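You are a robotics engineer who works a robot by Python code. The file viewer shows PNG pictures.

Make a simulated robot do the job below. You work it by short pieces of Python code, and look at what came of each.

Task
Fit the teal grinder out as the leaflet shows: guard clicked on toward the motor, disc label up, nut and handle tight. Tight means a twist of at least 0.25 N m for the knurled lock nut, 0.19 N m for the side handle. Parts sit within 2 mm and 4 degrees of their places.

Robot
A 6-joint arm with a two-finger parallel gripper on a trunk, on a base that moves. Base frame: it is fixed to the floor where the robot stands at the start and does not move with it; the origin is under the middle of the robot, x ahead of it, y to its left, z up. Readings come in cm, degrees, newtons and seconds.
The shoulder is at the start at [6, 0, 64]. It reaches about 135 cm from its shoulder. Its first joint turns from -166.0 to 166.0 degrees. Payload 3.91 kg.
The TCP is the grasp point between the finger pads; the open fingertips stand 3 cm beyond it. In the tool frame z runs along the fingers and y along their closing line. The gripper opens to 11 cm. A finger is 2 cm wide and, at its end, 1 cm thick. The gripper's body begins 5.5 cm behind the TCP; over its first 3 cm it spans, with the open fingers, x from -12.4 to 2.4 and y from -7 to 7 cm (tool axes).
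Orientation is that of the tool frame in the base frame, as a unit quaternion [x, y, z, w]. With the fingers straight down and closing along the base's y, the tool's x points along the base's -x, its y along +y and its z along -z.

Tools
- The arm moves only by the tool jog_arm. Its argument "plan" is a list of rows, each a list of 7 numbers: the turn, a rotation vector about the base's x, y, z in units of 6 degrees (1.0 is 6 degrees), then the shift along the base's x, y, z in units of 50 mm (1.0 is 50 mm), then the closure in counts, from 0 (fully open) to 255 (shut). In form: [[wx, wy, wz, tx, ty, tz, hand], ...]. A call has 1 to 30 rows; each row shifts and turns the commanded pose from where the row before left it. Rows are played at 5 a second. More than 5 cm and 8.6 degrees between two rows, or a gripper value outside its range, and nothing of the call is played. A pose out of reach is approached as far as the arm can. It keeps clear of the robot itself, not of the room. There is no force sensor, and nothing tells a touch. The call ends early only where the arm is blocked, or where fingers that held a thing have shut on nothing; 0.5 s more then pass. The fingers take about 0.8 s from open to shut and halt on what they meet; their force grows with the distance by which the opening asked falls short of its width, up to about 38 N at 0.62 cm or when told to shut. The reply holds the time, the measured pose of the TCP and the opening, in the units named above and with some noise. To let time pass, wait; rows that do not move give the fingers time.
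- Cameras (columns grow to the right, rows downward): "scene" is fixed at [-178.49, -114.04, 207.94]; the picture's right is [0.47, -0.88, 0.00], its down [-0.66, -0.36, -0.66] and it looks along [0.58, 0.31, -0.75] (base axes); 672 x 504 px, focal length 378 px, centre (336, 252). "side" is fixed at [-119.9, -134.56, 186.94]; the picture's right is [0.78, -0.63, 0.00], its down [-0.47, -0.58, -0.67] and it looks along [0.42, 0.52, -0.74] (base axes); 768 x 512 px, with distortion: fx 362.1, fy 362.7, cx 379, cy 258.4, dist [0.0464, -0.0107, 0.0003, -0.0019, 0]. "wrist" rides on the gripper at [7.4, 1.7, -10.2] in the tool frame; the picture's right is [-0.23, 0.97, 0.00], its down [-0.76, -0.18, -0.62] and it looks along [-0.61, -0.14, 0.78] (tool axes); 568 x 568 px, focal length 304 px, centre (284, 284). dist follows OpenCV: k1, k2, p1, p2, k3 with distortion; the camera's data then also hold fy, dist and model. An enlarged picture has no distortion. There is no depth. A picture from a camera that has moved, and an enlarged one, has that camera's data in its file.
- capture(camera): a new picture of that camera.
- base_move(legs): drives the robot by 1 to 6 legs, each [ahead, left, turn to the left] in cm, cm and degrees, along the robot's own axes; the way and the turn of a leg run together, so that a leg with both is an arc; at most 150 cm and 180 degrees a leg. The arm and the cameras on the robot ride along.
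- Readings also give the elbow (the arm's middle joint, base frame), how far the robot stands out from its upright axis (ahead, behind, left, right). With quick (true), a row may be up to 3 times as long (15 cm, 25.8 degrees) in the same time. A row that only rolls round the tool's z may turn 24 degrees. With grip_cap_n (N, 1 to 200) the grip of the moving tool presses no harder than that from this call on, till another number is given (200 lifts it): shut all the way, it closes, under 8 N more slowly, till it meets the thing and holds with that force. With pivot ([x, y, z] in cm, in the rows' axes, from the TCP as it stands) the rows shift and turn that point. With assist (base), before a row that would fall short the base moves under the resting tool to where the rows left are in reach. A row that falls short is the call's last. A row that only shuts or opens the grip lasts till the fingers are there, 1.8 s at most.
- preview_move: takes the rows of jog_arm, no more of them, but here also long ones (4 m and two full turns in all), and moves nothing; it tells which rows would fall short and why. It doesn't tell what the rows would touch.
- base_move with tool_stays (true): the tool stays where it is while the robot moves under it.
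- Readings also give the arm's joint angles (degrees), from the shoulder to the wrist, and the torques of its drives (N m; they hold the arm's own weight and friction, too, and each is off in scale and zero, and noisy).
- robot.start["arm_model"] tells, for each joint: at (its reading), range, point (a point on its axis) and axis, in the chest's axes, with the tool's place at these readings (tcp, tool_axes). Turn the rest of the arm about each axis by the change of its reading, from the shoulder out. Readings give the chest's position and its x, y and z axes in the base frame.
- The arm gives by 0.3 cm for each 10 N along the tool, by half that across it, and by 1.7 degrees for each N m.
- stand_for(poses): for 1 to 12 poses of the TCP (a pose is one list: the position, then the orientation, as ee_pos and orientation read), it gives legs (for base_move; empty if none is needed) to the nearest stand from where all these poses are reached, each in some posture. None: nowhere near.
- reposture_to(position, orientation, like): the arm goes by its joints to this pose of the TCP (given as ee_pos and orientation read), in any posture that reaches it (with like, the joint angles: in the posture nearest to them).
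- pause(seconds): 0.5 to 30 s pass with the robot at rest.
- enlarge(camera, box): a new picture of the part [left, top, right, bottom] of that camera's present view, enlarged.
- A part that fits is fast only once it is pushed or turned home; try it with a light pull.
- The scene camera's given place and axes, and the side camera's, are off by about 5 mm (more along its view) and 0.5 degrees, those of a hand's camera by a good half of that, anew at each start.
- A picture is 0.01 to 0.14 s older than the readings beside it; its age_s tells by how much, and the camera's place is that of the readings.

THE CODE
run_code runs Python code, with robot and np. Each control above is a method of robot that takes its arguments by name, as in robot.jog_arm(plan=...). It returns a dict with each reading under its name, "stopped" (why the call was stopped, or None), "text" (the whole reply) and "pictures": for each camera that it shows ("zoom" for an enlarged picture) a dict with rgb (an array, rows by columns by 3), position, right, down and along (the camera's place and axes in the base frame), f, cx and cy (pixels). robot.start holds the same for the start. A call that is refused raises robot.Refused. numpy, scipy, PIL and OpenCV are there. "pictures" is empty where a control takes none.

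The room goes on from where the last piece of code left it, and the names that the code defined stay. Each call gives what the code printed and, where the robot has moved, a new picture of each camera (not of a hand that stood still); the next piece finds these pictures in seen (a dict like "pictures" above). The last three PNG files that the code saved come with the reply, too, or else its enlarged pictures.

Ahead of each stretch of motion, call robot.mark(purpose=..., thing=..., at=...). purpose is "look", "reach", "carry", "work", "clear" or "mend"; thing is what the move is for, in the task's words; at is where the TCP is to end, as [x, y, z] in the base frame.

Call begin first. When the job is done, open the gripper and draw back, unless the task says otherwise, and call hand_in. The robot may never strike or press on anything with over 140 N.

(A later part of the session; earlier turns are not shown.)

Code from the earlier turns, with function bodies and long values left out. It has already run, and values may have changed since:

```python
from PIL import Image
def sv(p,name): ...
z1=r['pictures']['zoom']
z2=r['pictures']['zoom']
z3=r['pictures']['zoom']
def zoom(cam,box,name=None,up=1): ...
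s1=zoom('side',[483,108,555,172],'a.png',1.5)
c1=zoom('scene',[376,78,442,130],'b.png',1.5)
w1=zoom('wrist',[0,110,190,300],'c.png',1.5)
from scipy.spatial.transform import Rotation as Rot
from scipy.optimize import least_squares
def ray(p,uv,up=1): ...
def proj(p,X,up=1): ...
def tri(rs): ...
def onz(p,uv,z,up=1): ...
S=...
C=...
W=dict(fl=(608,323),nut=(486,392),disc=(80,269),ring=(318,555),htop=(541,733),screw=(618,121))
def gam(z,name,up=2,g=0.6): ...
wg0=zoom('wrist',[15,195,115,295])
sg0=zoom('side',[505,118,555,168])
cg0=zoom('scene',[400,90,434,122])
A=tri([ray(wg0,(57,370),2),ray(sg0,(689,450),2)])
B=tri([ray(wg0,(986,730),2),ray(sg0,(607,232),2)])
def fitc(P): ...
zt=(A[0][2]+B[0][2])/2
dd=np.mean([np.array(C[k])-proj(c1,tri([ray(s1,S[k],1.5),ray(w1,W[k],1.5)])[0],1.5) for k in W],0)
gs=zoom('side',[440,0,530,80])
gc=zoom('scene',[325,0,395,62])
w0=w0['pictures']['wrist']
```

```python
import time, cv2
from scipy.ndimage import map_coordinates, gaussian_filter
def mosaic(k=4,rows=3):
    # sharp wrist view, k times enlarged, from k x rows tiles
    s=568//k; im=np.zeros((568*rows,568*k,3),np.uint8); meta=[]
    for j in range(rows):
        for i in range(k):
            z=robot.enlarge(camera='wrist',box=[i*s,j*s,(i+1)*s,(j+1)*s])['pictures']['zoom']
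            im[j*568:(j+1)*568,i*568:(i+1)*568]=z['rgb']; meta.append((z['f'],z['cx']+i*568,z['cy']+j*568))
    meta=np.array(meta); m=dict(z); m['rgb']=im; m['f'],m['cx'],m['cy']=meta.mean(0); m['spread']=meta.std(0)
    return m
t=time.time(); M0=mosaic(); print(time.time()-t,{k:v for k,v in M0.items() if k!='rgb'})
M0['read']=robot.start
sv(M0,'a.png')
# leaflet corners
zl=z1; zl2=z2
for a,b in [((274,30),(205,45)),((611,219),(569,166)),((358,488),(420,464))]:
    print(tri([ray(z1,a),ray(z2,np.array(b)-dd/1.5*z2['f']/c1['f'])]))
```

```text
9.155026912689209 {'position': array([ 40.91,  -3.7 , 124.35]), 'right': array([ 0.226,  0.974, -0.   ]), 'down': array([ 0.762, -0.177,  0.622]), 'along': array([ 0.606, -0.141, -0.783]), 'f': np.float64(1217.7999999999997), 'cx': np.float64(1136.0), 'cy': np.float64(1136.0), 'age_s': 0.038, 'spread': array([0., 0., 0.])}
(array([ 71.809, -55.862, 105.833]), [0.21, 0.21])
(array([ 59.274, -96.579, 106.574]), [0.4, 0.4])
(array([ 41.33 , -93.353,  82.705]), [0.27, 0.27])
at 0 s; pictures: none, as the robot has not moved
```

```python
def ray(p,uv,up=1):
    u=uv[0]/up; v=uv[1]/up
    d=np.array(p['along'])+np.array(p['right'])*(u-p['cx'])/p['f']+np.array(p['down'])*(v-p['cy'])/p['f']
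    return np.array(p['position'],float),d/np.linalg.norm(d)
def proj(p,X,up=1):
    d=np.asarray(X,float)-np.array(p['position']); z=d@np.array(p['along'])
    return np.stack([p['cx']+p['f']*(d@np.array(p['right']))/z,p['cy']+p['f']*(d@np.array(p['down']))/z],-1)*up
R0=Rot.from_quat([0,1,0,0])
def Rz(a): return Rot.from_euler('z',a,degrees=True)
def down(psi): return Rz(psi)*R0
def cnt(gap): return float(np.clip((11-gap)/11*255,0,255))
cmd=dict(P=np.array(robot.start['ee_pos'],float),R=Rot.from_quat(robot.start['orientation']),g=0.)
LOG=[]
def rows_from(poses,st=None):
    st=st or cmd; P,R=st['P'],st['R']; rows=[]
    for p,r,g in poses:
        rows.append([*((r*R.inv()).as_rotvec(degrees=True)/6),*((np.asarray(p)-P)/5),float(g)]); P,R=np.asarray(p,float),r
    return [[float(x) for x in r] for r in rows]
def show(r):
    R=Rot.from_quat(r['orientation'])
    print('t',r['t'],'pos',r['ee_pos'],'err',np.array(r['ee_pos'])-cmd['P'],'rot err',(R*cmd['R'].inv()).as_rotvec(degrees=True),'gap',r['finger_gap'],'stopped',r['stopped'])
    print('   q',r['joint angles'],'tau',r['joint torques'])
def play(poses,quiet=False,**kw):
    for i in range(0,len(poses),30):
        ch=poses[i:i+30]
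        r=robot.jog_arm(plan=rows_from(ch),**kw)
        cmd.update(P=np.array(ch[-1][0],float),R=ch[-1][1],g=ch[-1][2])
        LOG.append(dict(cmd=dict(cmd),r=r))
        if r['stopped']: print('STOPPED',r['text']); break
    if not quiet: show(r)
    return r
from scipy.interpolate import PchipInterpolator
def path(wps,v=3.5,w=8.0,nmin=1,ease=True,st=None):
    # smooth path through waypoints (P,R,g); v cm and w degrees a row at most
    st=st or cmd
    Ps=[st['P']]+[np.array(x[0],float) for x in wps]; Rs=[st['R']]; gs=[st['g']]
    for x in wps: Rs.append(x[1] if x[1] is not None else Rs[-1]); gs.append(x[2] if x[2] is not None else gs[-1])
    d=[max(np.linalg.norm(Ps[i+1]-Ps[i])/v,np.degrees((Rs[i+1]*Rs[i].inv()).magnitude())/w,1e-3) for i in range(len(wps))]
    s=np.r_[0,np.cumsum(d)]; f=PchipInterpolator(s,np.array(Ps))
    n=max(nmin,int(np.ceil(s[-1]))+(2 if ease and s[-1]>2 else 0))
    while True:
        wt=np.ones(n)
        if ease and n>=5: wt[0]=wt[-1]=0.35; wt[1]=wt[-2]=0.72
        elif ease and n>=3: wt[0]=wt[-1]=0.6
        ss=np.cumsum(wt)/wt.sum()*s[-1]; out=[]
        for x in ss:
            i=min(np.searchsorted(s,x,side='right')-1,len(wps)-1); a=(x-s[i])/d[i]
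            out.append((f(x),Rot.from_rotvec((Rs[i+1]*Rs[i].inv()).as_rotvec()*a)*Rs[i],float(np.clip(gs[i]+(gs[i+1]-gs[i])*a,0,255))))
        rr=np.array(rows_from(out,st))
        if np.linalg.norm(rr[:,:3],axis=1).max()*6<8.5 and np.linalg.norm(rr[:,3:6],axis=1).max()*5<4.9: return out
        n+=1
def go(wps,v=3.5,w=8.0,nmin=1,ease=True,**kw): return play(path(wps,v,w,nmin,ease),**kw)
VIEWS=[M0]
def view(r,name=None):
    m=mosaic(); m['read']={k:v for k,v in r.items() if k!='pictures'}; m['cmd']=dict(cmd); VIEWS.append(m)
    if name: gam(m,name,0.6,0.75)
    return m
robot.mark(purpose='reach',thing='guard',at=[57.6,-42.6,84.4])
r=go([((54.5,-31,104),down(32),cnt(10.2))])
M1=view(r,'a.png')
print({k:v for k,v in M1.items() if k not in('rgb','read','cmd')})
```

```text
t 3.6 pos [54.37, -30.86, 104.32] err [-0.13  0.14  0.32] rot err [-0.047 -0.252  0.268] gap 10.41 stopped None
   q [32.7, -2.4, 0.0, 95.7, 0.2, 86.4, -64.9] tau [-0.48, -18.91, -1.05, -21.21, 0.14, 0.06, 0.12]
{'position': array([ 47.18, -33.35, 114.44]), 'right': array([-0.327,  0.945, -0.002]), 'down': array([0.737, 0.256, 0.625]), 'along': array([ 0.592,  0.203, -0.78 ]), 'f': np.float64(1217.7999999999997), 'cx': np.float64(1136.0), 'cy': np.float64(1136.0), 'age_s': 0.035, 'spread': array([0., 0., 0.])}
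at 4 s; pictures: scene, wrist, side, a.png
```

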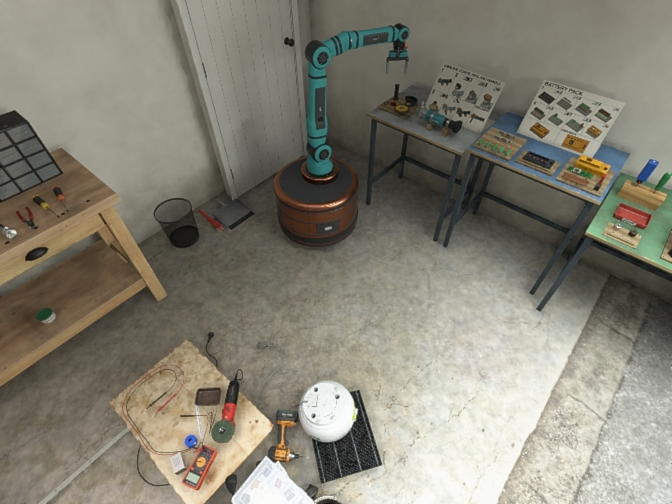

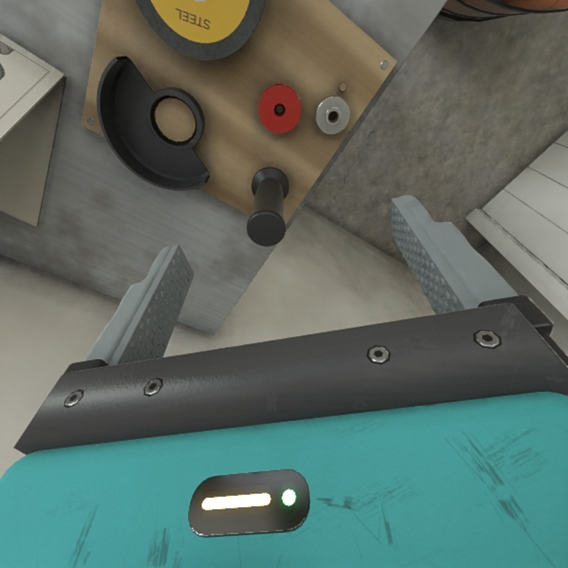

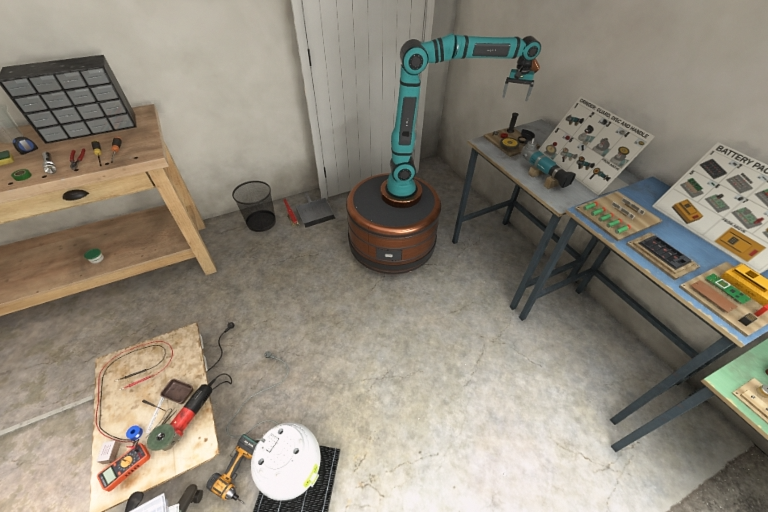

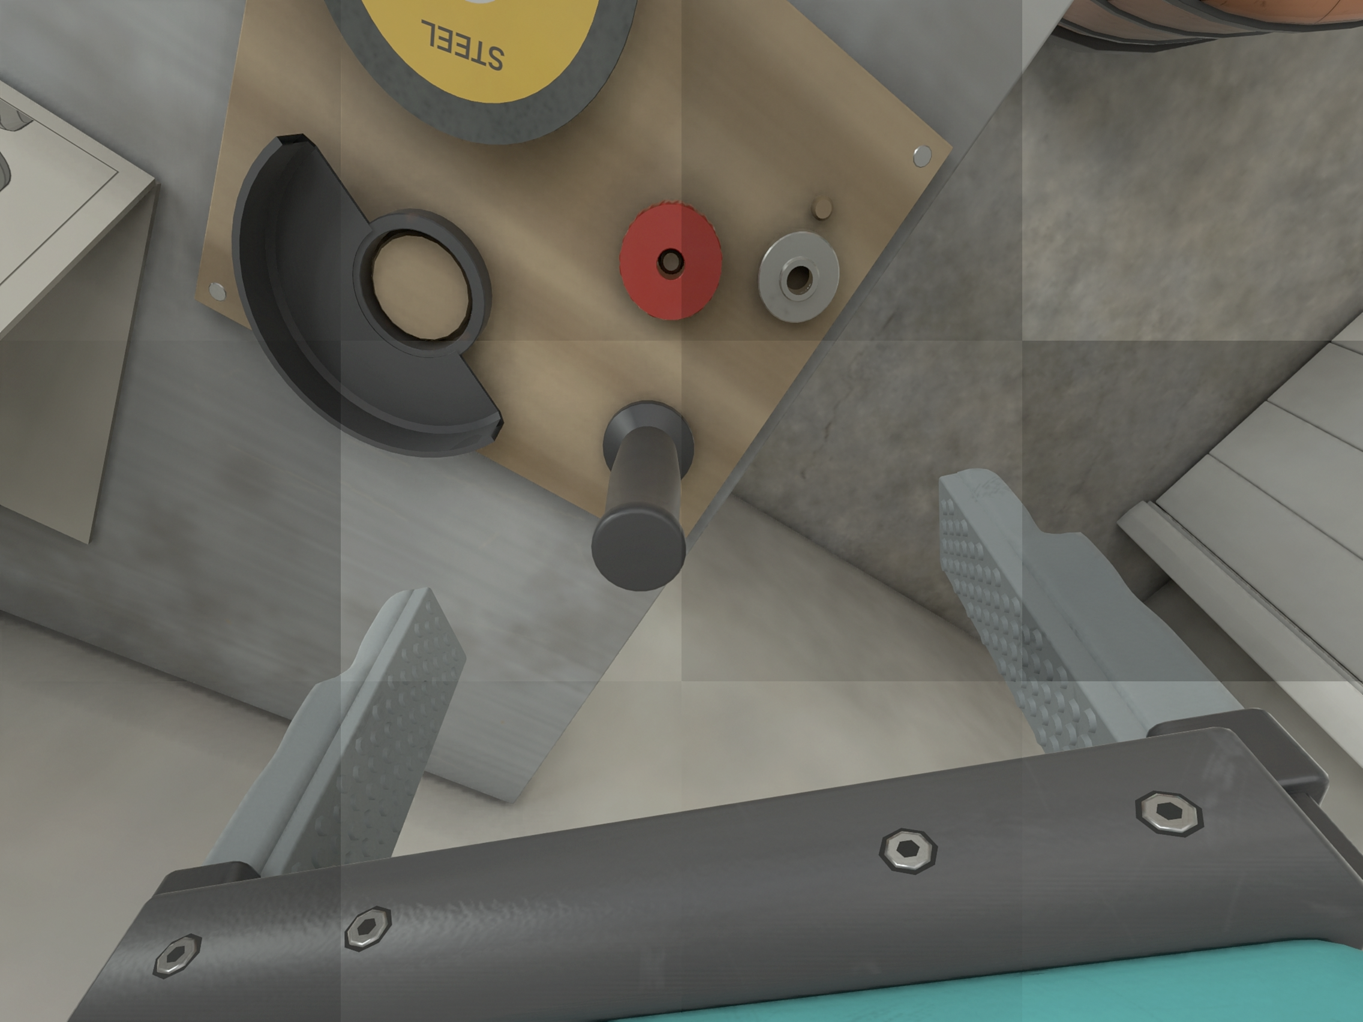

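```python
def equalize(m,base):
    im=m['rgb'].astype(np.float32); b=base['rgb'].astype(np.float32)
    for j in range(im.shape[0]//568):
        for i in range(4):
            t=im[j*568:(j+1)*568,i*568:(i+1)*568]; bb=b[j*142:(j+1)*142,i*142:(i+1)*142]
            t*= bb.reshape(-1,3).mean(0)/t.reshape(-1,3).mean(0)
    m['rgb']=np.clip(im,0,255).astype(np.uint8)
equalize(M0,w0); equalize(M1,seen['wrist'])
def view(r,name=None):
    m=mosaic(); equalize(m,robot.capture(camera='wrist')['pictures']['wrist'])
    m['read']={k:v for k,v in r.items() if k!='pictures'}; m['cmd']=dict(cmd); VIEWS.append(m)
    if name: gam(m,name,0.6,0.75)
    return m
W1=dict(fl=(798,279),nut=(670,263),ring=(416,288),htop=(638,549),screw=(922,156))
for k in W1: print(k,tri([ray(w1,W[k],1.5),ray(M1,W1[k],.6)]))
print(tri([ray(wg0,(57,370),2),ray(M1,(280,141),.6)]),tri([ray(wg0,(986,730),2),ray(M1,(493,437),.6)]))
def Rcam(p): return Rot.from_matrix(np.c_[p['right'],p['down'],p['along']])
for m in VIEWS:
    R=Rot.from_quat(m['read']['orientation']); print(R.inv().apply(m['position']-np.array(m['read']['ee_pos'])),(R.inv()*Rcam(m)).as_rotvec(degrees=True))
print(r['text'])
print({k:v for k,v in seen['wrist'].items() if k!='rgb'}); print({c:{k:v for k,v in p.items() if k!='rgb'} for c,p in r['pictures'].items()})
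am=robot.start['arm_model']
def fk(q,chest=None,axes=None):
    R=Rot.identity(); t=np.zeros(3); pts=[]
    for i in range(7):
        a=np.array(am['axis'][i]); p=np.array(am['point'][i])
        pts.append((R.apply(p)+t,R.apply(a)))
        if np.linalg.norm(a)<.5: continue
        Ri=Rot.from_rotvec(a/np.linalg.norm(a)*np.radians(q[i]-am['at'][i]))
        t=t+R.apply(p-Ri.apply(p)); R=R*Ri
    Cc=np.array(robot.start['chest position']); Rc=Rot.from_matrix(np.array(robot.start['chest axes']).T)
    return Cc+Rc.apply(R.apply(am['tcp'])+t), Rc*R*Rot.from_matrix(np.array(am['tool_axes']).T), [(Cc+Rc.apply(p),Rc.apply(a)) for p,a in pts]
for m in VIEWS: print(fk(m['read']['joint angles'])[0], m['read']['ee_pos'])
```

```text
fl (array([ 51.038, -27.276,  82.36 ]), [0.06, 0.06])
nut (array([ 52.142, -32.174,  82.467]), [0.06, 0.06])
ring (array([ 56.192, -41.351,  82.333]), [0.0, 0.0])
htop (array([ 59.676, -30.733,  91.236]), [0.09, 0.09])
screw (array([ 45.989, -24.471,  81.356]), [0.05, 0.05])
(array([ 52.567, -45.255,  85.183]), [0.06, 0.06]) (array([ 60.042, -37.096,  85.09 ]), [0.11, 0.11])
[  7.394   1.765 -10.335] [-27.491 -34.501  98.586]
[  7.376   1.702 -10.149] [-27.377 -34.477  98.802]
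t: 3.6
ee_pos: [54.37, -30.86, 104.32]
orientation: [-0.278, 0.961, -0.001, 0.002]
finger_gap: 10.41
joint angles: [32.7, -2.4, 0.0, 95.7, 0.2, 86.4, -64.9]
joint torques: [-0.48, -18.91, -1.05, -21.21, 0.14, 0.06, 0.12]
elbow: [8.0, -1.07, 123.35]
joints allow a turn about the tool's z of: [230.0, -100.0]
robot x, y, heading: [-0.27, 0.09, -0.0]
stands out: [69.4, 30.5, 30.5, 37.1]
chest position: [6.15, -0.05, 63.91]
chest axes: [[1.0, 0.0, -0.0025], [0.0, 1.0, 0.001], [0.0025, -0.001, 1.0]]
{'position': array([ 47.18, -33.35, 114.44]), 'right': array([-0.327,  0.945, -0.002]), 'down': array([0.737, 0.256, 0.625]), 'along': array([ 0.592,  0.203, -0.78 ]), 'f': 304.5, 'cx': 284.0, 'cy': 284.0, 'age_s': 0.035}
{}
[ 48.115  -5.391 114.095] [48.28, -5.48, 114.0]
[ 54.126 -30.808 104.37 ] [54.37, -30.86, 104.32]
at 4 s; pictures: none, as the robot has not moved
```

```python
r=go([((57.5,-42.5,91.5),down(47.2),cnt(9.8))])
M2=view(r,'a.png')
for m in VIEWS:
    R=Rot.from_quat(m['read']['orientation']); print(R.inv().apply(m['position']-np.array(m['read']['ee_pos'])),(R.inv()*Rcam(m)).as_rotvec(degrees=True))
for m in VIEWS[1:]:
    R=m['cmd']['R']; print('vs cmd',R.inv().apply(m['position']-m['cmd']['P']),(R.inv()*Rcam(m)).as_rotvec(degrees=True))
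```

```text
t 5.5 pos [57.26, -42.31, 91.61] err [-0.24  0.19  0.11] rot err [ 0.243 -0.269  0.19 ] gap 9.81 stopped None
   q [39.6, 7.2, 0.0, 97.9, 0.3, 74.7, -87.0] tau [0.76, -27.92, -0.87, -20.55, 0.19, 0.0, 0.01]
[  7.394   1.765 -10.335] [-27.491 -34.501  98.586]
[  7.376   1.702 -10.149] [-27.377 -34.477  98.802]
[  7.368   1.84  -10.238] [-27.275 -34.479  98.884]
vs cmd [  7.453   1.886 -10.44 ] [-27.484 -34.668  98.455]
vs cmd [  7.462   2.126 -10.3  ] [-27.616 -34.702  98.639]
at 5 s; pictures: scene, wrist, side, a.png
```

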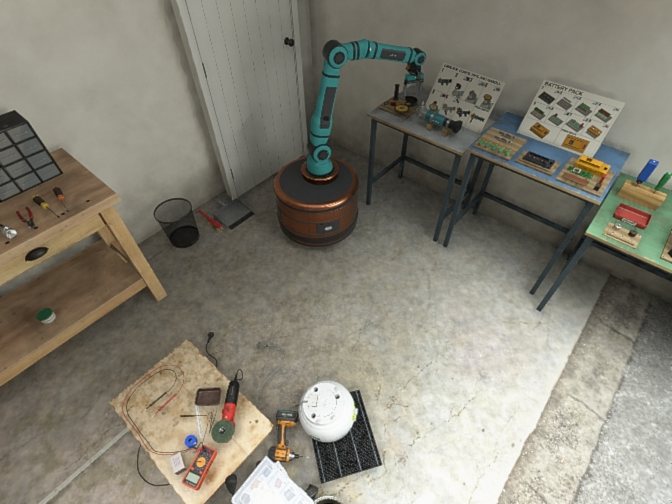

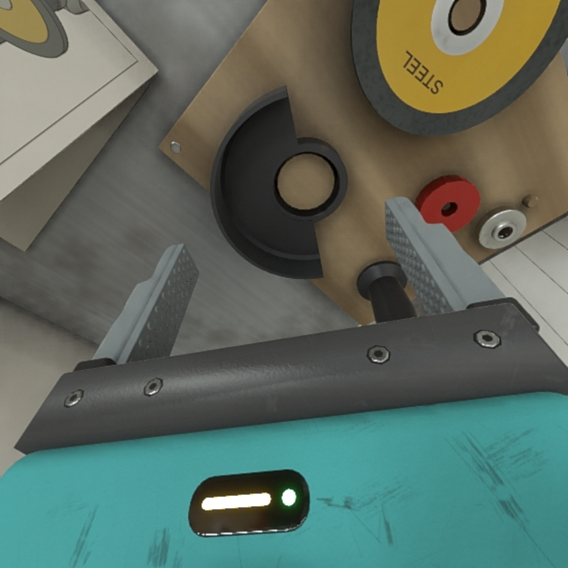

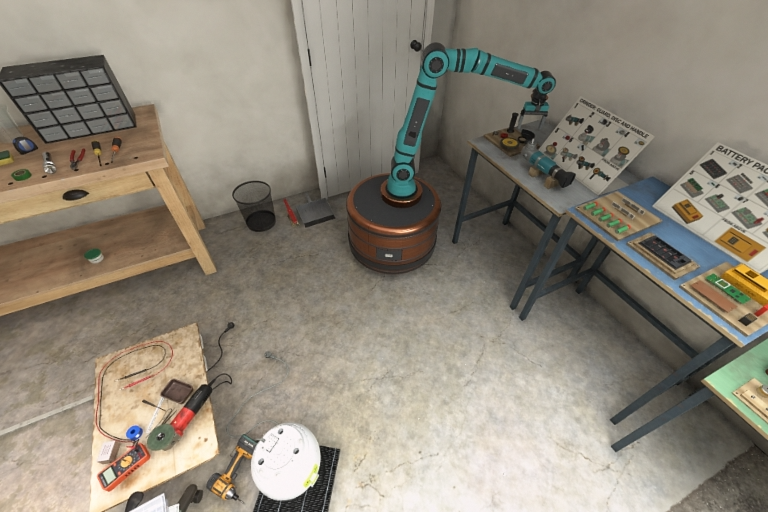

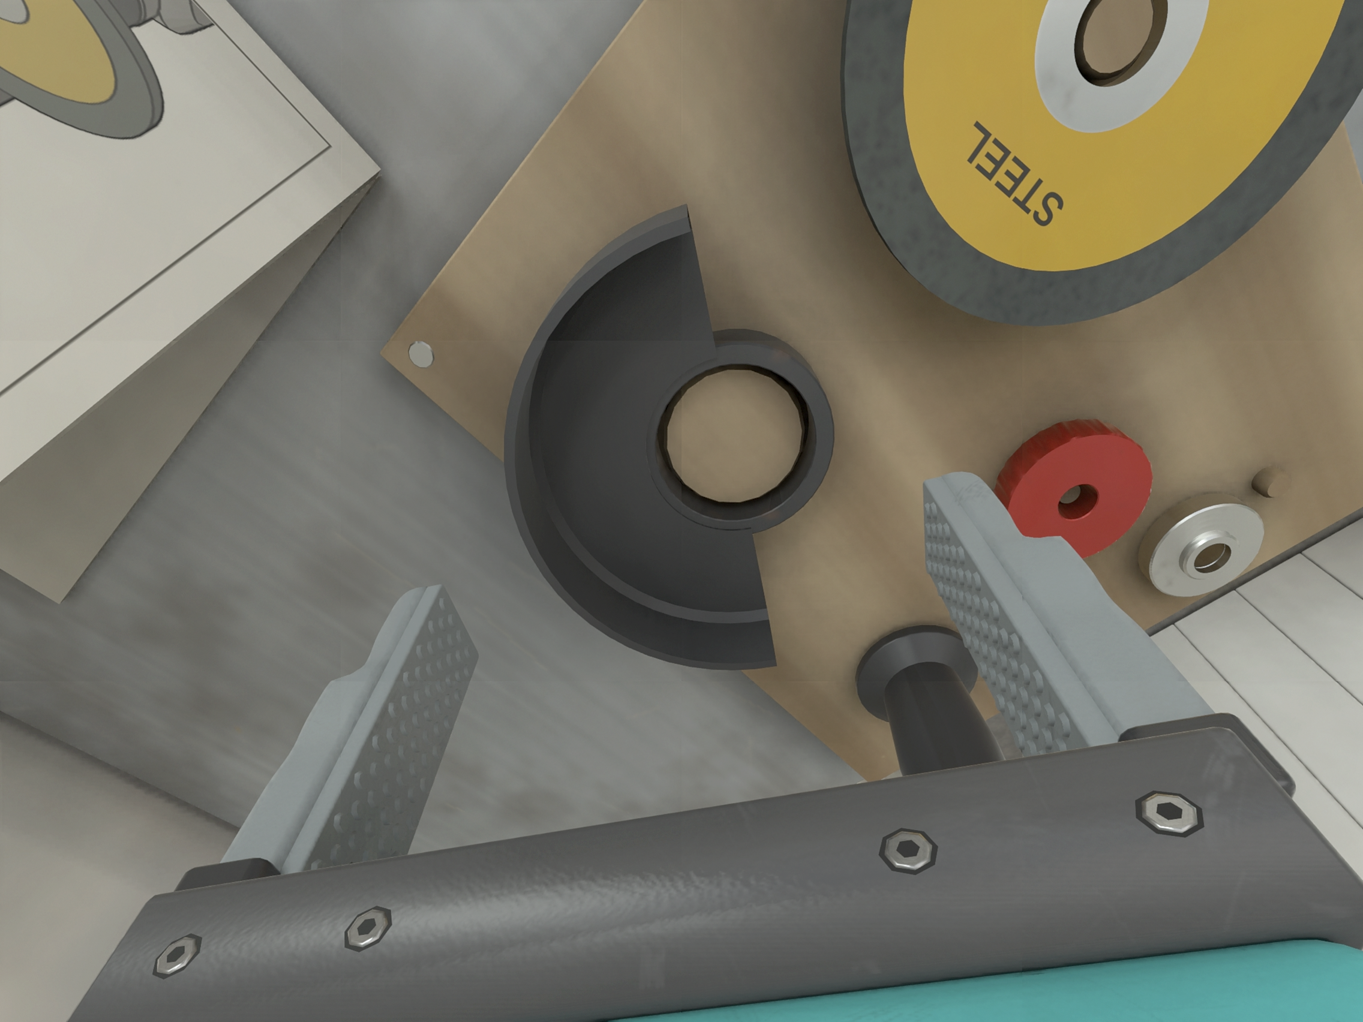

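```python
from PIL import ImageDraw
def crop(m,box,up=3,g=0.7,curves=(),pts=(),grid=50):
    x0,y0,x1,y1=[int(v) for v in box]
    a=(255*(m['rgb']/255.)**g).astype(np.uint8)
    im=Image.fromarray(a).crop((x0,y0,x1,y1)).resize((int((x1-x0)*up),int((y1-y0)*up)),Image.BICUBIC); d=ImageDraw.Draw(im)
    if grid:
        for x in range((x0//grid+1)*grid,x1,grid): d.line([((x-x0)*up,0),((x-x0)*up,8)],fill='yellow'); d.text(((x-x0)*up+2,8),str(x),fill='yellow')
        for y in range((y0//grid+1)*grid,y1,grid): d.line([(0,(y-y0)*up),(8,(y-y0)*up)],fill='yellow'); d.text((10,(y-y0)*up-5),str(y),fill='yellow')
    cols=['red','lime','cyan','magenta','yellow','orange','blue','white']
    for i,c in enumerate(curves):
        for p in (np.asarray(c)-[x0,y0])*up: d.rectangle([p[0]-.6,p[1]-.6,p[0]+.6,p[1]+.6],fill=cols[i%8])
    for p in pts:
        p=(np.asarray(p)-[x0,y0])*up; d.line([(p[0]-5,p[1]),(p[0]+5,p[1])],fill='red'); d.line([(p[0],p[1]-5),(p[0],p[1]+5)],fill='red')
    return im
def hcat(ims,name=None):
    o=Image.new('RGB',(sum(i.width for i in ims),max(i.height for i in ims))); x=0
    for i in ims: o.paste(i,(x,0)); x+=i.width
    if name:o.save(name)
    return o
tc0=np.mean([Rot.from_quat(m['read']['orientation']).inv().apply(m['position']-np.array(m['read']['ee_pos'])) for m in VIEWS],0)
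Rc0=Rot.from_rotvec(np.mean([(Rot.from_quat(m['read']['orientation']).inv()*Rcam(m)).as_rotvec() for m in VIEWS],0))
print(tc0,Rc0.as_matrix().T)
def mkcam(m,P,R):
    M=R.as_matrix(); return dict(rgb=m['rgb'],f=m['f'],cx=m['cx'],cy=m['cy'],position=np.array(P),right=M[:,0],down=M[:,1],along=M[:,2])
def seg(a,b,n=40): return np.linspace(a,b,n)
def fingers(gap):
    out=[]
    for s in(-1,1):
        y=s*gap/2; out.append(np.r_[seg([1,y,-4],[1,y,3],70),seg([1,y,3],[-1,y,3],20),seg([-1,y,3],[-1,y,-4],70)])
    return out
ct=mkcam(M2,tc0,Rc0); cv=[proj(ct,f) for f in fingers(9.81)]
crop(M2,(350,930,850,1480),2.2,curves=cv).save('a.png'); crop(M2,(1500,760,2000,1310),2.2,curves=cv).save('b.png')
```

```text
[  7.379   1.769 -10.241] [[-0.227  0.974 -0.   ]
 [-0.762 -0.178 -0.623]
 [-0.606 -0.141  0.783]]
at 5 s; pictures: a.png, b.png
```

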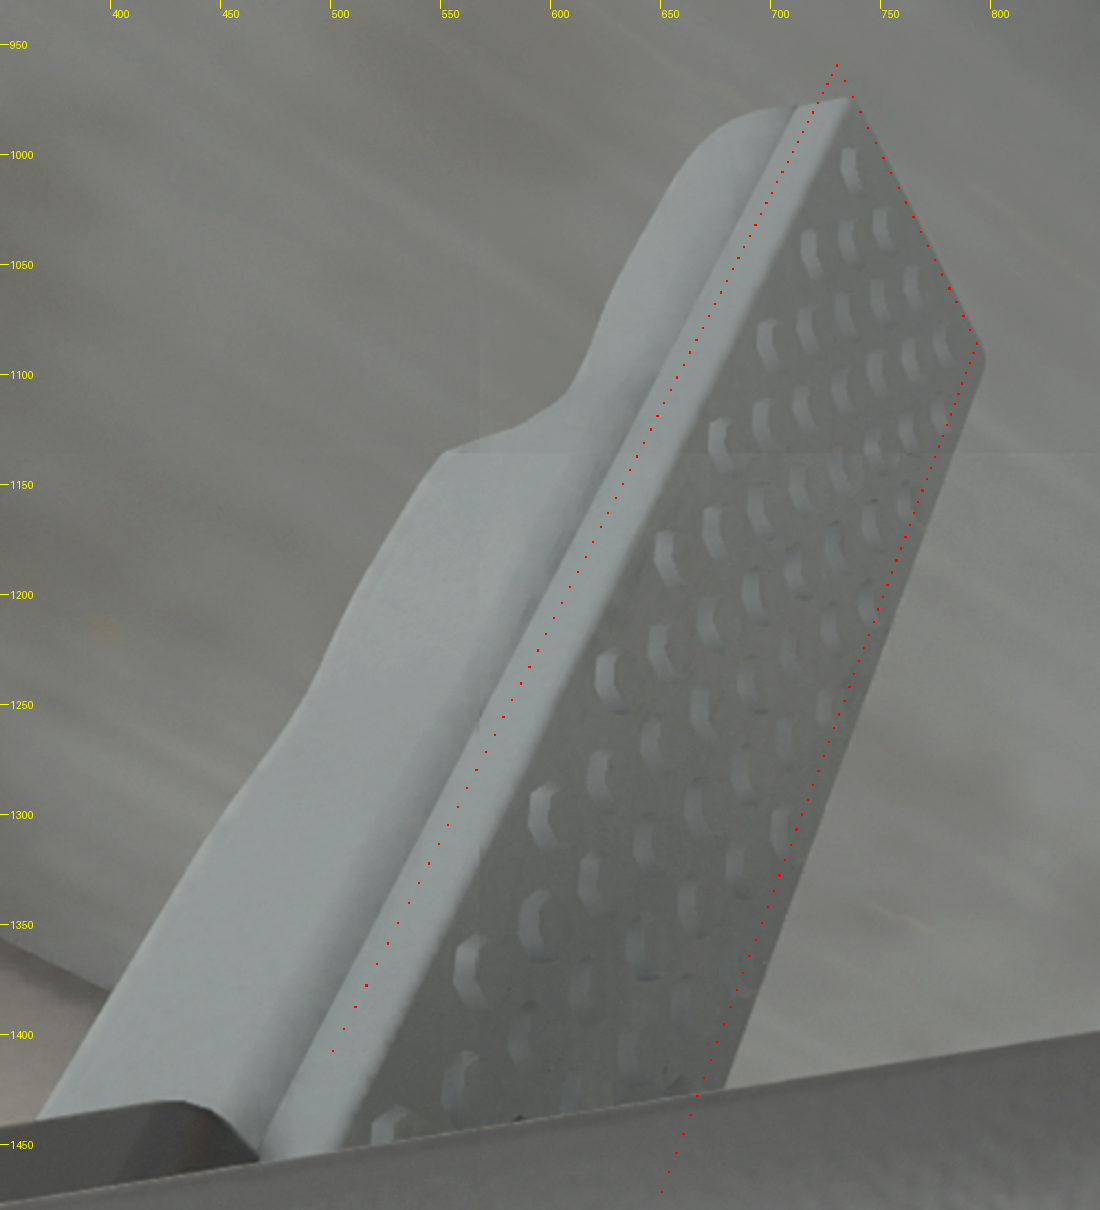

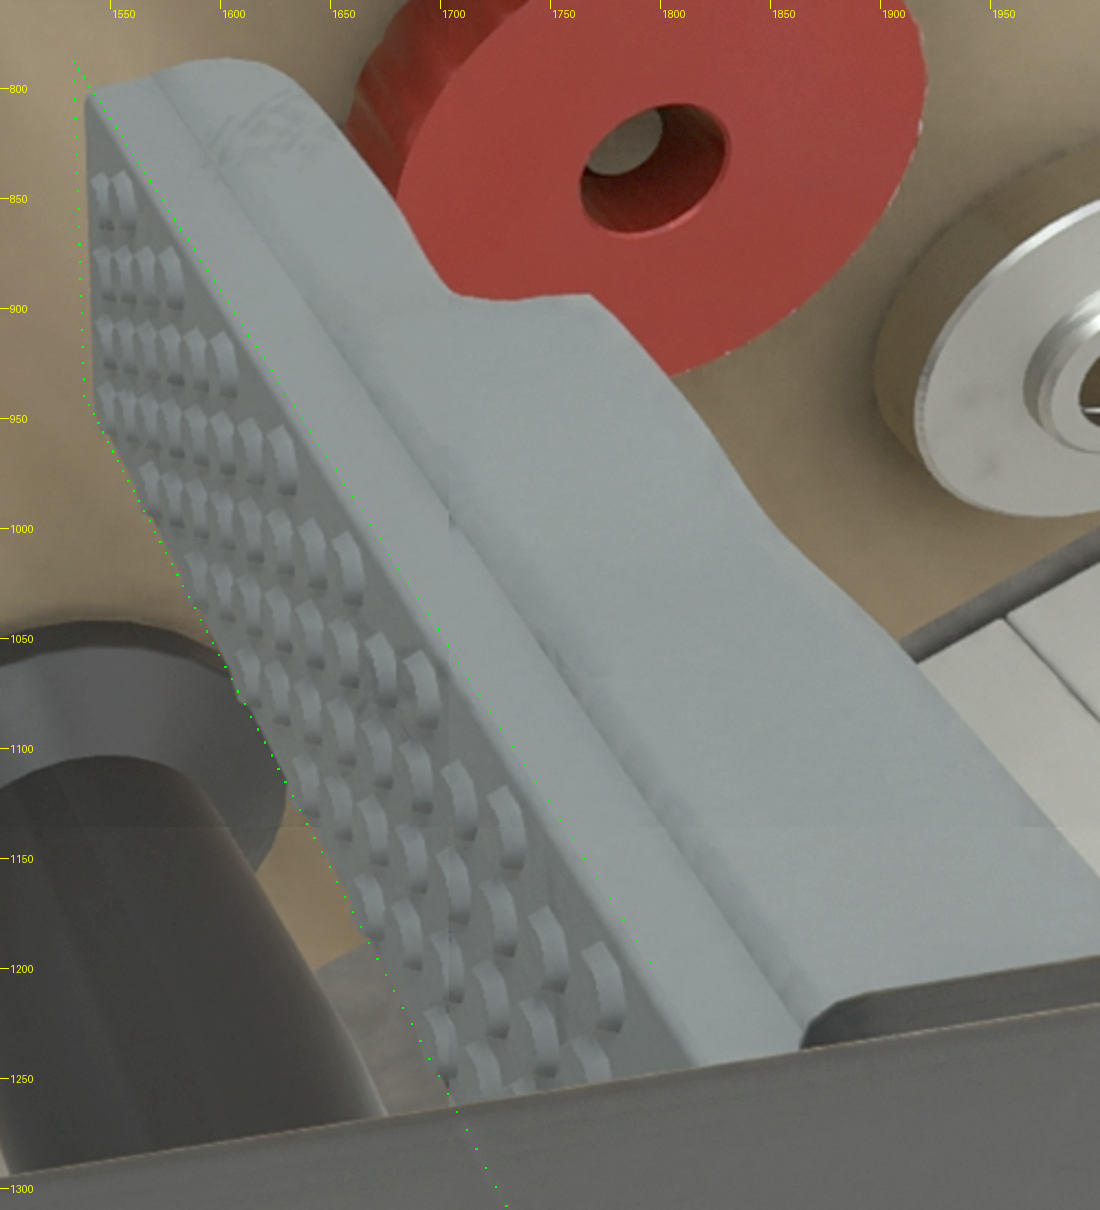

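```python
def basis(n):
    n=np.asarray(n,float)/np.linalg.norm(n); a=np.array([1.,0,0]) if abs(n[2])>.7 else np.array([0,0,1.]); e1=a-n*(a@n); e1/=np.linalg.norm(e1); return e1,np.cross(n,e1),n
def circ(c,r,th=None,n=(0,0,1)):
    if th is None: th=np.arange(0,360,3)
    e1,e2,_=basis(n); t=np.radians(th)[:,None]; return np.asarray(c,float)+r*(np.cos(t)*e1+np.sin(t)*e2)
def smooth(m):
    if 'sm' not in m: m['sm']=cv2.GaussianBlur((m['rgb'].astype(np.float32)/255)**.6*255,(0,0),1.0)
    return m['sm']
def edges(m,cam,c,r,th=None,n=(0,0,1),win=8,pol=0,feat=None,minstr=1.0):
    # edge points near a projected circle; pol: sign of the change going outward
    if th is None: th=np.arange(0,360,4)
    th=np.asarray(th,float); uv=proj(cam,circ(c,r,th,n)); tg=proj(cam,circ(c,r,th+.5,n))-uv; tg/=np.linalg.norm(tg,axis=1)[:,None]
    nr=np.c_[tg[:,1],-tg[:,0]]; nr*=np.sign(((uv-proj(cam,c))*nr).sum(1))[:,None]
    return edges_at(m,uv,nr,win,pol,feat,minstr)
def edges_at(m,uv,nr,win=8,pol=0,feat=None,minstr=1.0):
    im=smooth(m); H,Wd=im.shape[:2]; s=np.arange(-win,win+.01,.5); out=[]
    for p,nn in zip(uv,nr):
        q=p+s[:,None]*nn
        if q.min()<3 or q[:,0].max()>Wd-3 or q[:,1].max()>H-3: continue
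        tg=np.array([-nn[1],nn[0]])
        pr=np.mean([cv2.remap(im,(q[:,0]+k*tg[0]-.5).astype(np.float32)[None],(q[:,1]+k*tg[1]-.5).astype(np.float32)[None],cv2.INTER_LINEAR)[0] for k in(-2,-1,0,1,2)],0)
        g=(pr[2:]-pr[:-2])
        v=np.linalg.norm(g,axis=1)/1.73 if (pol==0 and feat is None) else (pol or 1)*(g@np.array(feat if feat is not None else [1/3]*3))
        v=np.convolve(v,[.25,.5,.25],'same'); i=int(np.argmax(v))
        if i<2 or i>len(v)-3 or v[i]<minstr: continue
        w=np.maximum(v[i-2:i+3]-.5*v[i],0); out.append(p+nn*(w@s[1:-1][i-2:i+3])/w.sum())
    return np.array(out).reshape(-1,2)
def rays(cam,uv):
    uv=np.asarray(uv,float); return cam['along']+np.outer((uv[:,0]-cam['cx'])/cam['f'],cam['right'])+np.outer((uv[:,1]-cam['cy'])/cam['f'],cam['down'])
def cres(cam,uv,c,r,n=(0,0,1)):
    n=np.asarray(n,float); c=np.asarray(c,float)
    def F(uv):
        d=rays(cam,uv); X=cam['position']+d*(((c-cam['position'])@n)/(d@n))[:,None]; return np.linalg.norm(X-c,axis=1)-r
    f=F(uv); gx=F(uv+[1,0])-f; gy=F(uv+[0,1])-f; return f/np.hypot(gx,gy)
def track(m,cam,c,r,th=None,n=(0,0,1),wins=(25,10,5,3),**kw):
    c=np.array(c,float); e1,e2,nn=basis(n); x=np.array([0,0,r])
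    for w in wins:
        uv=edges(m,cam,c+x[0]*e1+x[1]*e2,x[2],th,n,w,**kw)
        if len(uv)<8: return np.zeros((0,2)),c,r,99
        for fs in (w/4,0.6): x=least_squares(lambda x:np.r_[cres(cam,uv,c+x[0]*e1+x[1]*e2,x[2],nn),(x[2]-r)*3],x,loss='cauchy',f_scale=fs).x
    e=cres(cam,uv,c+x[0]*e1+x[1]*e2,x[2],nn); k=abs(e)<1.5
    return uv[k],c+x[0]*e1+x[1]*e2,x[2],e[k].std()
cal=np.zeros(6)
def camw(m,cal_=None,e=None):
    c=cal if cal_ is None else cal_
    if e is not None: c=c+e
    R=Rcam(m); return mkcam(m,m['position']+R.apply(c[:3]),R*Rot.from_rotvec(np.radians(c[3:])))
def camt(m,cal_=None):
    c=cal if cal_ is None else cal_
    return mkcam(m,tc0+Rc0.apply(c[:3]),Rc0*Rot.from_rotvec(np.radians(c[3:])))
W2=dict(fl=(1211,556),nut=(1078,501),ring=(731,441),disc=(1122,35),screw2=(421,354)); W1['screw2']=(217,291)
for k in W2:
    print(k,tri([ray(M2,W2[k],.6)]+([ray(w1,W[k],1.5)] if k in W else [])+([ray(M1,W1[k],.6)] if k in W1 else [])))
print(tri([ray(wg0,(57,370),2),ray(M1,(280,141),.6),ray(M2,(689,225),.6)]),tri([ray(wg0,(986,730),2),ray(M1,(493,437),.6),ray(M2,(775,662),.6)]))
YEL=[.5,.5,-1]; RED=[1,-.5,-.5]
CI=dict(label=([45.8,-40.4,84.0],3.95,dict(pol=-1,feat=YEL),None),
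 labin=([45.8,-40.4,84.0],1.5,dict(pol=1,feat=YEL),None),
 nuth=([52.15,-32.15,82.5],.55,dict(pol=1,feat=RED),None),
 screw=([46,-24.47,81.3],.37,dict(pol=1,feat=YEL),None),
 screw2=([59.1,-49.2,81.3],.37,dict(pol=1,feat=YEL),None),
 wall=([56.3,-41.2,85.1],5.65,dict(pol=1),np.arange(-55,45,2)),
 htop=([59.7,-30.73,91.1],1.5,dict(pol=1),np.arange(-90,50,3)))
OBS={}
for k,(c,rr,kw,th) in CI.items():
    for i,m in enumerate(VIEWS):
        uv,c2,r2,e=track(m,camw(m),c,rr,th,wins=(16,8,4,3) if rr>1 else (10,6,3),**kw); print(k,i,len(uv),c2,round(r2,3),round(e,2)); OBS[k,i]=uv
```

```text
fl (array([ 50.987, -27.283,  82.355]), [0.1, 0.11, 0.01])
nut (array([ 52.09 , -32.175,  82.476]), [0.1, 0.11, 0.01])
ring (array([ 56.171, -41.33 ,  82.364]), [0.02, 0.01, 0.02])
disc (array([ 45.733, -40.377,  84.144]), [0.04, 0.04])
screw2 (array([ 59.19 , -49.222,  81.35 ]), [0.04, 0.04])
(array([ 52.521, -45.272,  85.167]), [0.11, 0.01, 0.1]) (array([ 60.016, -37.112,  85.032]), [0.16, 0.07, 0.1])
label 0 60 [ 45.832 -40.504  84.   ] 3.907 0.06
label 1 34 [ 45.704 -40.429  84.   ] 3.9 0.03
label 2 48 [ 45.627 -40.418  84.   ] 3.882 0.13
labin 0 90 [ 45.831 -40.505  84.   ] 1.505 0.02
labin 1 0 [ 45.8 -40.4  84. ] 1.5 99
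labin 2 52 [ 45.625 -40.416  84.   ] 1.497 0.03
nuth 0 83 [ 52.219 -32.131  82.5  ] 0.475 0.45
nuth 1 90 [ 52.124 -32.132  82.5  ] 0.512 0.45
nuth 2 75 [ 52.011 -32.199  82.5  ] 0.507 0.6
screw 0 90 [ 46.048 -24.494  81.3  ] 0.325 0.08
screw 1 90 [ 45.935 -24.451  81.3  ] 0.328 0.4
screw 2 0 [ 46.   -24.47  81.3 ] 0.37 99
screw2 0 0 [ 59.1 -49.2  81.3] 0.37 99
screw2 1 90 [ 59.28  -49.229  81.3  ] 0.337 0.25
screw2 2 90 [ 59.174 -49.201  81.3  ] 0.335 0.36
wall 0 47 [ 56.361 -41.224  85.1  ] 5.71 0.12
wall 1 32 [ 56.599 -41.065  85.1  ] 5.314 0.61
wall 2 50 [ 56.141 -41.21   85.1  ] 5.659 0.14
htop 0 47 [ 59.874 -30.962  91.1  ] 1.7 0.21
htop 1 47 [ 59.713 -30.671  91.1  ] 1.694 0.15
htop 2 0 [ 59.7  -30.73  91.1 ] 1.5 99
at 5 s; pictures: none, as the robot has not moved
```

```python
OBS['wall',1]=track(M1,camw(M1),[56.25,-41.2,85.1],5.68,np.r_[np.arange(-128,-85,2),np.arange(-55,20,2)],wins=(8,4,3),pol=1)[0]
for i,m in enumerate(VIEWS):
    th=[np.arange(-130,10,3),np.arange(-60,90,3),np.arange(20,170,3)][i]
    uv,c2,r2,e=track(m,camw(m),[52.12,-32.15,82.48],2.0,th,wins=(12,6,3),pol=-1,feat=RED); print('nut',i,len(uv),c2,r2,e); OBS['nut',i]=uv
    th=[np.arange(-140,10,3),np.arange(-20,130,3),np.arange(10,170,3)][i]
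    uv,c2,r2,e=track(m,camw(m),[51.0,-27.28,82.0],1.5,th,wins=(12,6,3),pol=1,feat=YEL); print('fl',i,len(uv),c2,r2,e); OBS['fl',i]=uv
    th=[np.arange(-140,10,3),np.arange(-20,130,3),np.arange(10,170,3)][i]
    uv,c2,r2,e=track(m,camw(m),[51.0,-27.28,82.36],.5,th+180,wins=(10,6,3),pol=1); print('flh',i,len(uv),c2,r2,e); OBS['flh',i]=uv
hcat([crop(m,np.r_[proj(camw(m),[51.5,-30,82])-[230,150],proj(camw(m),[51.5,-30,82])+[230,150]],1.6,curves=[OBS[k,i] for k in('nut','nuth','fl','flh')]) for i,m in enumerate(VIEWS)],'a.png')
# model: axes (xy) and circles (axis,z,r)
AX=dict(disc=[45.7,-40.4],nut=[52.1,-32.15],fl=[51,-27.28],screw=[46,-24.47],screw2=[59.2,-49.2],guard=[56.25,-41.2],h=[59.7,-30.7])
CM=dict(label=['disc',84.1,3.9],labin=['disc',84.1,1.5],nuth=['nut',82.5,.5],nut=['nut',82.5,2.],fl=['fl',82,1.5],flh=['fl',82.4,.5],screw=['screw',81.35,.33],screw2=['screw2',81.35,.33],wall=['guard',85.1,5.7],htop=['h',91.1,1.7])
PT={}; POBS={}
SAMEZ=[('label','labin'),('nut','nuth'),('screw','screw2')]
FING=dict(c=[((1,-1),(737.3,973.6)),((-1,-1),(798.6,1093.6)),((1,1),(1538.2,804.1)),((-1,1),(1542.3,950.9))],
          e=[((1,-1),(506.8,1451.8)),((-1,-1),(678.6,1424.5)),((1,1),(1818.2,1243.6)),((-1,1),(1705.9,1262.3))])
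SCR=np.array([(177,956),(368,928),(908,850),(1169,812)])/.6
def fres(cal_,fp):
    ct=camt(M2,cal_); w,ins,tz,sx,sz,y1,y2=fp; y=9.8/2+ins; o=[]
    for (a,b),uv in FING['c']: o+=list((proj(ct,[a*w,b*y,tz])-uv)/1.5)
    for (a,b),uv in FING['e']:
        p,q=proj(ct,[a*w,b*y,tz]),proj(ct,[a*w,b*y,-4]); t=(q-p)/np.linalg.norm(q-p); o.append((t[0]*(uv[1]-p[1])-t[1]*(uv[0]-p[0]))/1.5)
    o+=list(((proj(ct,[[sx,-y2,sz],[sx,-y1,sz],[sx,y1,sz],[sx,y2,sz]])-SCR)/2).ravel())
    return np.r_[o,(w-1)/.03,(ins-.02)/.03,(tz-3)/.05]
VE={}; FP=np.array([1,0.02,3,1.6,-6.5,3.5,5.5])
def BA(sp=.02,sr=.03,fing=True,verbose=True):
    global cal,FP
    ak=list(AX); ck=list(CM); pk=list(PT); vs=sorted({i for (k,i),u in OBS.items() if len(u)}|{i for k,i in POBS})
    x0=np.r_[cal,FP,np.ravel([AX[k] for k in ak]),np.ravel([CM[k][1:] for k in ck]),np.ravel([PT[k] for k in pk]),np.ravel([VE.get(i,np.zeros(6)) for i in vs])]
    def un(x):
        a=13; A=dict(zip(ak,x[a:a+2*len(ak)].reshape(-1,2))); a+=2*len(ak); Cc=dict(zip(ck,x[a:a+2*len(ck)].reshape(-1,2))); a+=2*len(ck)
        P=dict(zip(pk,x[a:a+3*len(pk)].reshape(-1,3))); a+=3*len(pk); return x[:6],x[6:13],A,Cc,P,dict(zip(vs,x[a:].reshape(-1,6)))
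    def F(x,rep=False):
        c,fp,A,Cc,P,E=un(x); cams={i:camw(VIEWS[i],c,E[i]) for i in vs}; o=[c[:3]/.3,c[3:]/.3]
        o.append(fres(c,fp)*(1 if fing else 1e-3))
        for i in vs: o+=[E[i][:3]/sp,E[i][3:]/sr]
        for (k,i),uv in OBS.items():
            if len(uv)<8 or k not in Cc: continue
            e=cres(cams[i],uv,[*A[CM[k][0]],Cc[k][0]],Cc[k][1]); o.append(e/.4*np.sqrt(6/len(uv)))
            if rep and np.sqrt((e**2).mean())>.7: print('  res',k,i,round(np.sqrt((e**2).mean()),2))
        for (k,i),uv in POBS.items():
            e=proj(cams[i],P[k])-uv; o.append(e/1.5)
            if rep and abs(e).max()>2: print('  pres',k,i,e)
        o.append([(Cc[a][0]-Cc[b][0])/.01 for a,b in SAMEZ])
        return np.concatenate(o)
    s=least_squares(F,x0,loss='soft_l1',x_scale='jac'); c,fp,A,Cc,P,E=un(s.x); sd=un(np.sqrt(np.diag(np.linalg.pinv(s.jac.T@s.jac))))
    cal=c.copy(); FP=fp.copy(); AX.update(A); PT.update(P); VE.update(E)
    for k in ck: CM[k][1:]=list(Cc[k])
    print('cost',s.cost,'cal',c,'sd',sd[0],'fp',fp)
    if verbose:
        F(s.x,True)
        for k in ck: print(k,A[CM[k][0]],Cc[k],'sd',sd[2][CM[k][0]],sd[3][k])
        for k in pk: print(k,P[k],sd[4][k])
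        for i in vs: print('view',i,E[i])
BA(.005,.005,verbose=False); BA(.05,.1)
```

```text
nut 0 47 [ 52.237 -32.172  82.48 ] 1.9700558381689723 0.03358283802060205
fl 0 50 [ 51.143 -27.307  82.   ] 1.5758796788622982 0.049412176331511994
flh 0 50 [ 51.151 -27.3    82.36 ] 0.5046024079886725 0.022584378085280563
nut 1 50 [ 52.114 -32.128  82.48 ] 1.964295152097619 0.39506272725522634
fl 1 50 [ 51.005 -27.175  82.   ] 1.58676495243059 0.15973034256529095
flh 1 50 [ 51.012 -27.194  82.36 ] 0.5002142659101049 0.06134600408137594
nut 2 38 [ 52.02  -32.144  82.48 ] 1.9427529029651727 0.23465550997512805
fl 2 53 [ 50.909 -27.208  82.   ] 1.5989268849341625 0.30540860633144284
flh 2 54 [ 50.91  -27.185  82.36 ] 0.5071072530962297 0.03492192774391227
cost 71.77550374365158 cal [-0.044 -0.134 -0.167 -0.015 -0.103  0.259] sd [0.01  0.041 0.11  0.041 0.02  0.036] fp [ 0.971  0.049  3.001  2.355 -6.365  2.489  4.541]
cost 64.73502050030224 cal [-0.08  -0.152 -0.1   -0.081  0.039  0.119] sd [0.025 0.043 0.099 0.096 0.091 0.07 ] fp [ 0.967  0.025  3.     2.381 -6.347  2.461  4.492]
  res nuth 0 1.03
  res nuth 2 0.7
label [ 45.557 -40.506] [83.958  3.901] sd [0.067 0.056] [0.106 0.008]
labin [ 45.557 -40.506] [83.957  1.505] sd [0.067 0.056] [0.106 0.004]
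nuth [ 51.994 -32.205] [82.406  0.509] sd [0.065 0.047] [0.105 0.003]
nut [ 51.994 -32.205] [82.441  1.963] sd [0.065 0.047] [0.105 0.006]
fl [ 50.883 -27.274] [82.034  1.593] sd [0.066 0.045] [0.106 0.007]
flh [ 50.883 -27.274] [82.393  0.501] sd [0.066 0.045] [0.106 0.005]
screw [ 45.814 -24.508] [81.263  0.328] sd [0.069 0.047] [0.106 0.003]
screw2 [ 59.124 -49.327] [81.263  0.335] sd [0.073 0.069] [0.106 0.002]
wall [ 56.116 -41.302] [85.027  5.695] sd [0.066 0.056] [0.105 0.014]
htop [ 59.456 -30.8  ] [91.328  1.683] sd [0.063 0.044] [0.1   0.014]
view 0 [-0.01  -0.066  0.     0.005 -0.082  0.015]
view 1 [ 0.013  0.007 -0.011  0.024 -0.04   0.007]
view 2 [-0.036  0.035  0.007 -0.033  0.026  0.056]
at 5 s; pictures: none, as the robot has not moved
```

```python
print(fres(cal,FP))
FX=dict(side=np.zeros(6),scene=np.zeros(6))
def camf(m,name,e=None):
    c=FX[name] if e is None else e; R=Rcam(m); return mkcam(m,m['position']+R.apply(c[:3]),R*Rot.from_rotvec(np.radians(c[3:])))
def C3(k): return np.array([*AX[CM[k][0]],CM[k][1]])
FOBS={}
for name,m,D in (('side',s1,dict(S,screw2=(801,446))),('scene',c1,C)):
    mp=dict(fl='flh',nut='nuth',disc='label',screw='screw',screw2='screw2')
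    ks=[k for k in mp if k in D]
    pri=lambda e:e/np.array([.5,.5,1,.5,.5,.5])
    FX[name]=least_squares(lambda e:np.r_[pri(e),np.ravel([proj(camf(m,name,e),C3(mp[k]),1.5)-D[k] for k in ks])],FX[name]).x
    ob={}
    for k,kw in dict(label=dict(pol=-1,feat=YEL),labin=dict(pol=1,feat=YEL),nuth=dict(pol=1,feat=RED),screw=dict(pol=1,feat=YEL),screw2=dict(pol=1,feat=YEL)).items():
        if k=='screw2' and name=='scene': continue
        ob[k]=track(m,camf(m,name),C3(k),CM[k][2],wins=(3,2.5),**kw)[0]
    az=np.degrees(np.arctan2(*(C3('htop')-m['position'])[1::-1]))
    ob['htop']=track(m,camf(m,name),C3('htop'),CM['htop'][2],az+np.arange(-70,70,4),wins=(4,2.5),pol=1)[0]
    s=least_squares(lambda e:np.r_[pri(e),np.concatenate([cres(camf(m,name,e),uv,C3(k),CM[k][2])/.4*np.sqrt(6/len(uv)) for k,uv in ob.items() if len(uv)>5])],FX[name]); FX[name]=s.x; print(name,s.x,s.cost)
    FOBS[name]=(m,ob)
for k in ('sp','hole','ring'): print(k,tri([ray(camf(s1,'side'),S[k],1.5),ray(camf(c1,'scene'),C[k],1.5)]))
cs,cc=camf(sg0,'side'),camf(cg0,'scene')
sp=tri([ray(cs,(840,420),2),ray(cc,(869,353),2)]); print(sp); print(tri([ray(cs,(639,772),2),ray(cc,(740,824),2)]))
x,y=sp[0][:2]; zt=sp[0][2]
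mdl=[circ([x,y,zt],.45),circ([x,y,zt-2.5],2.1),circ([x,y,zt-4.3],2.6),circ([56.12,-41.3,82.6],2.6),circ([56.12,-41.3,81.2],2.6)]
crop(sg0,(230,150,630,470),3,curves=[proj(cs,c) for c in mdl]).save('a.png'); crop(cg0,(120,140,672,504),2.5,curves=[proj(cc,c) for c in mdl]).save('b.png')
```

```text
[ 0.312  0.688  0.176  0.946 -0.001 -0.388  0.141 -1.715 -1.047  1.25  -0.55   0.377 -0.404 -0.182  0.342  0.018  0.257 -0.069 -0.211  0.201 -1.088
  0.181 -0.003]
side [ 0.633 -0.174  0.589  0.028 -0.098 -0.2  ] 8.915970978702873
scene [-0.067 -0.422  0.36  -0.3   -0.463  0.421] 73.60584853058113
sp (array([ 40.071, -55.174,  94.563]), [0.02, 0.02])
hole (array([ 35.562, -55.533,  87.1  ]), [0.0, 0.0])
ring (array([ 54.888, -41.707,  83.343]), [0.01, 0.01])
(array([ 39.833, -55.294,  94.71 ]), [0.01, 0.01])
(array([ 35.535, -55.49 ,  87.092]), [0.02, 0.02])
at 5 s; pictures: a.png, b.png
```

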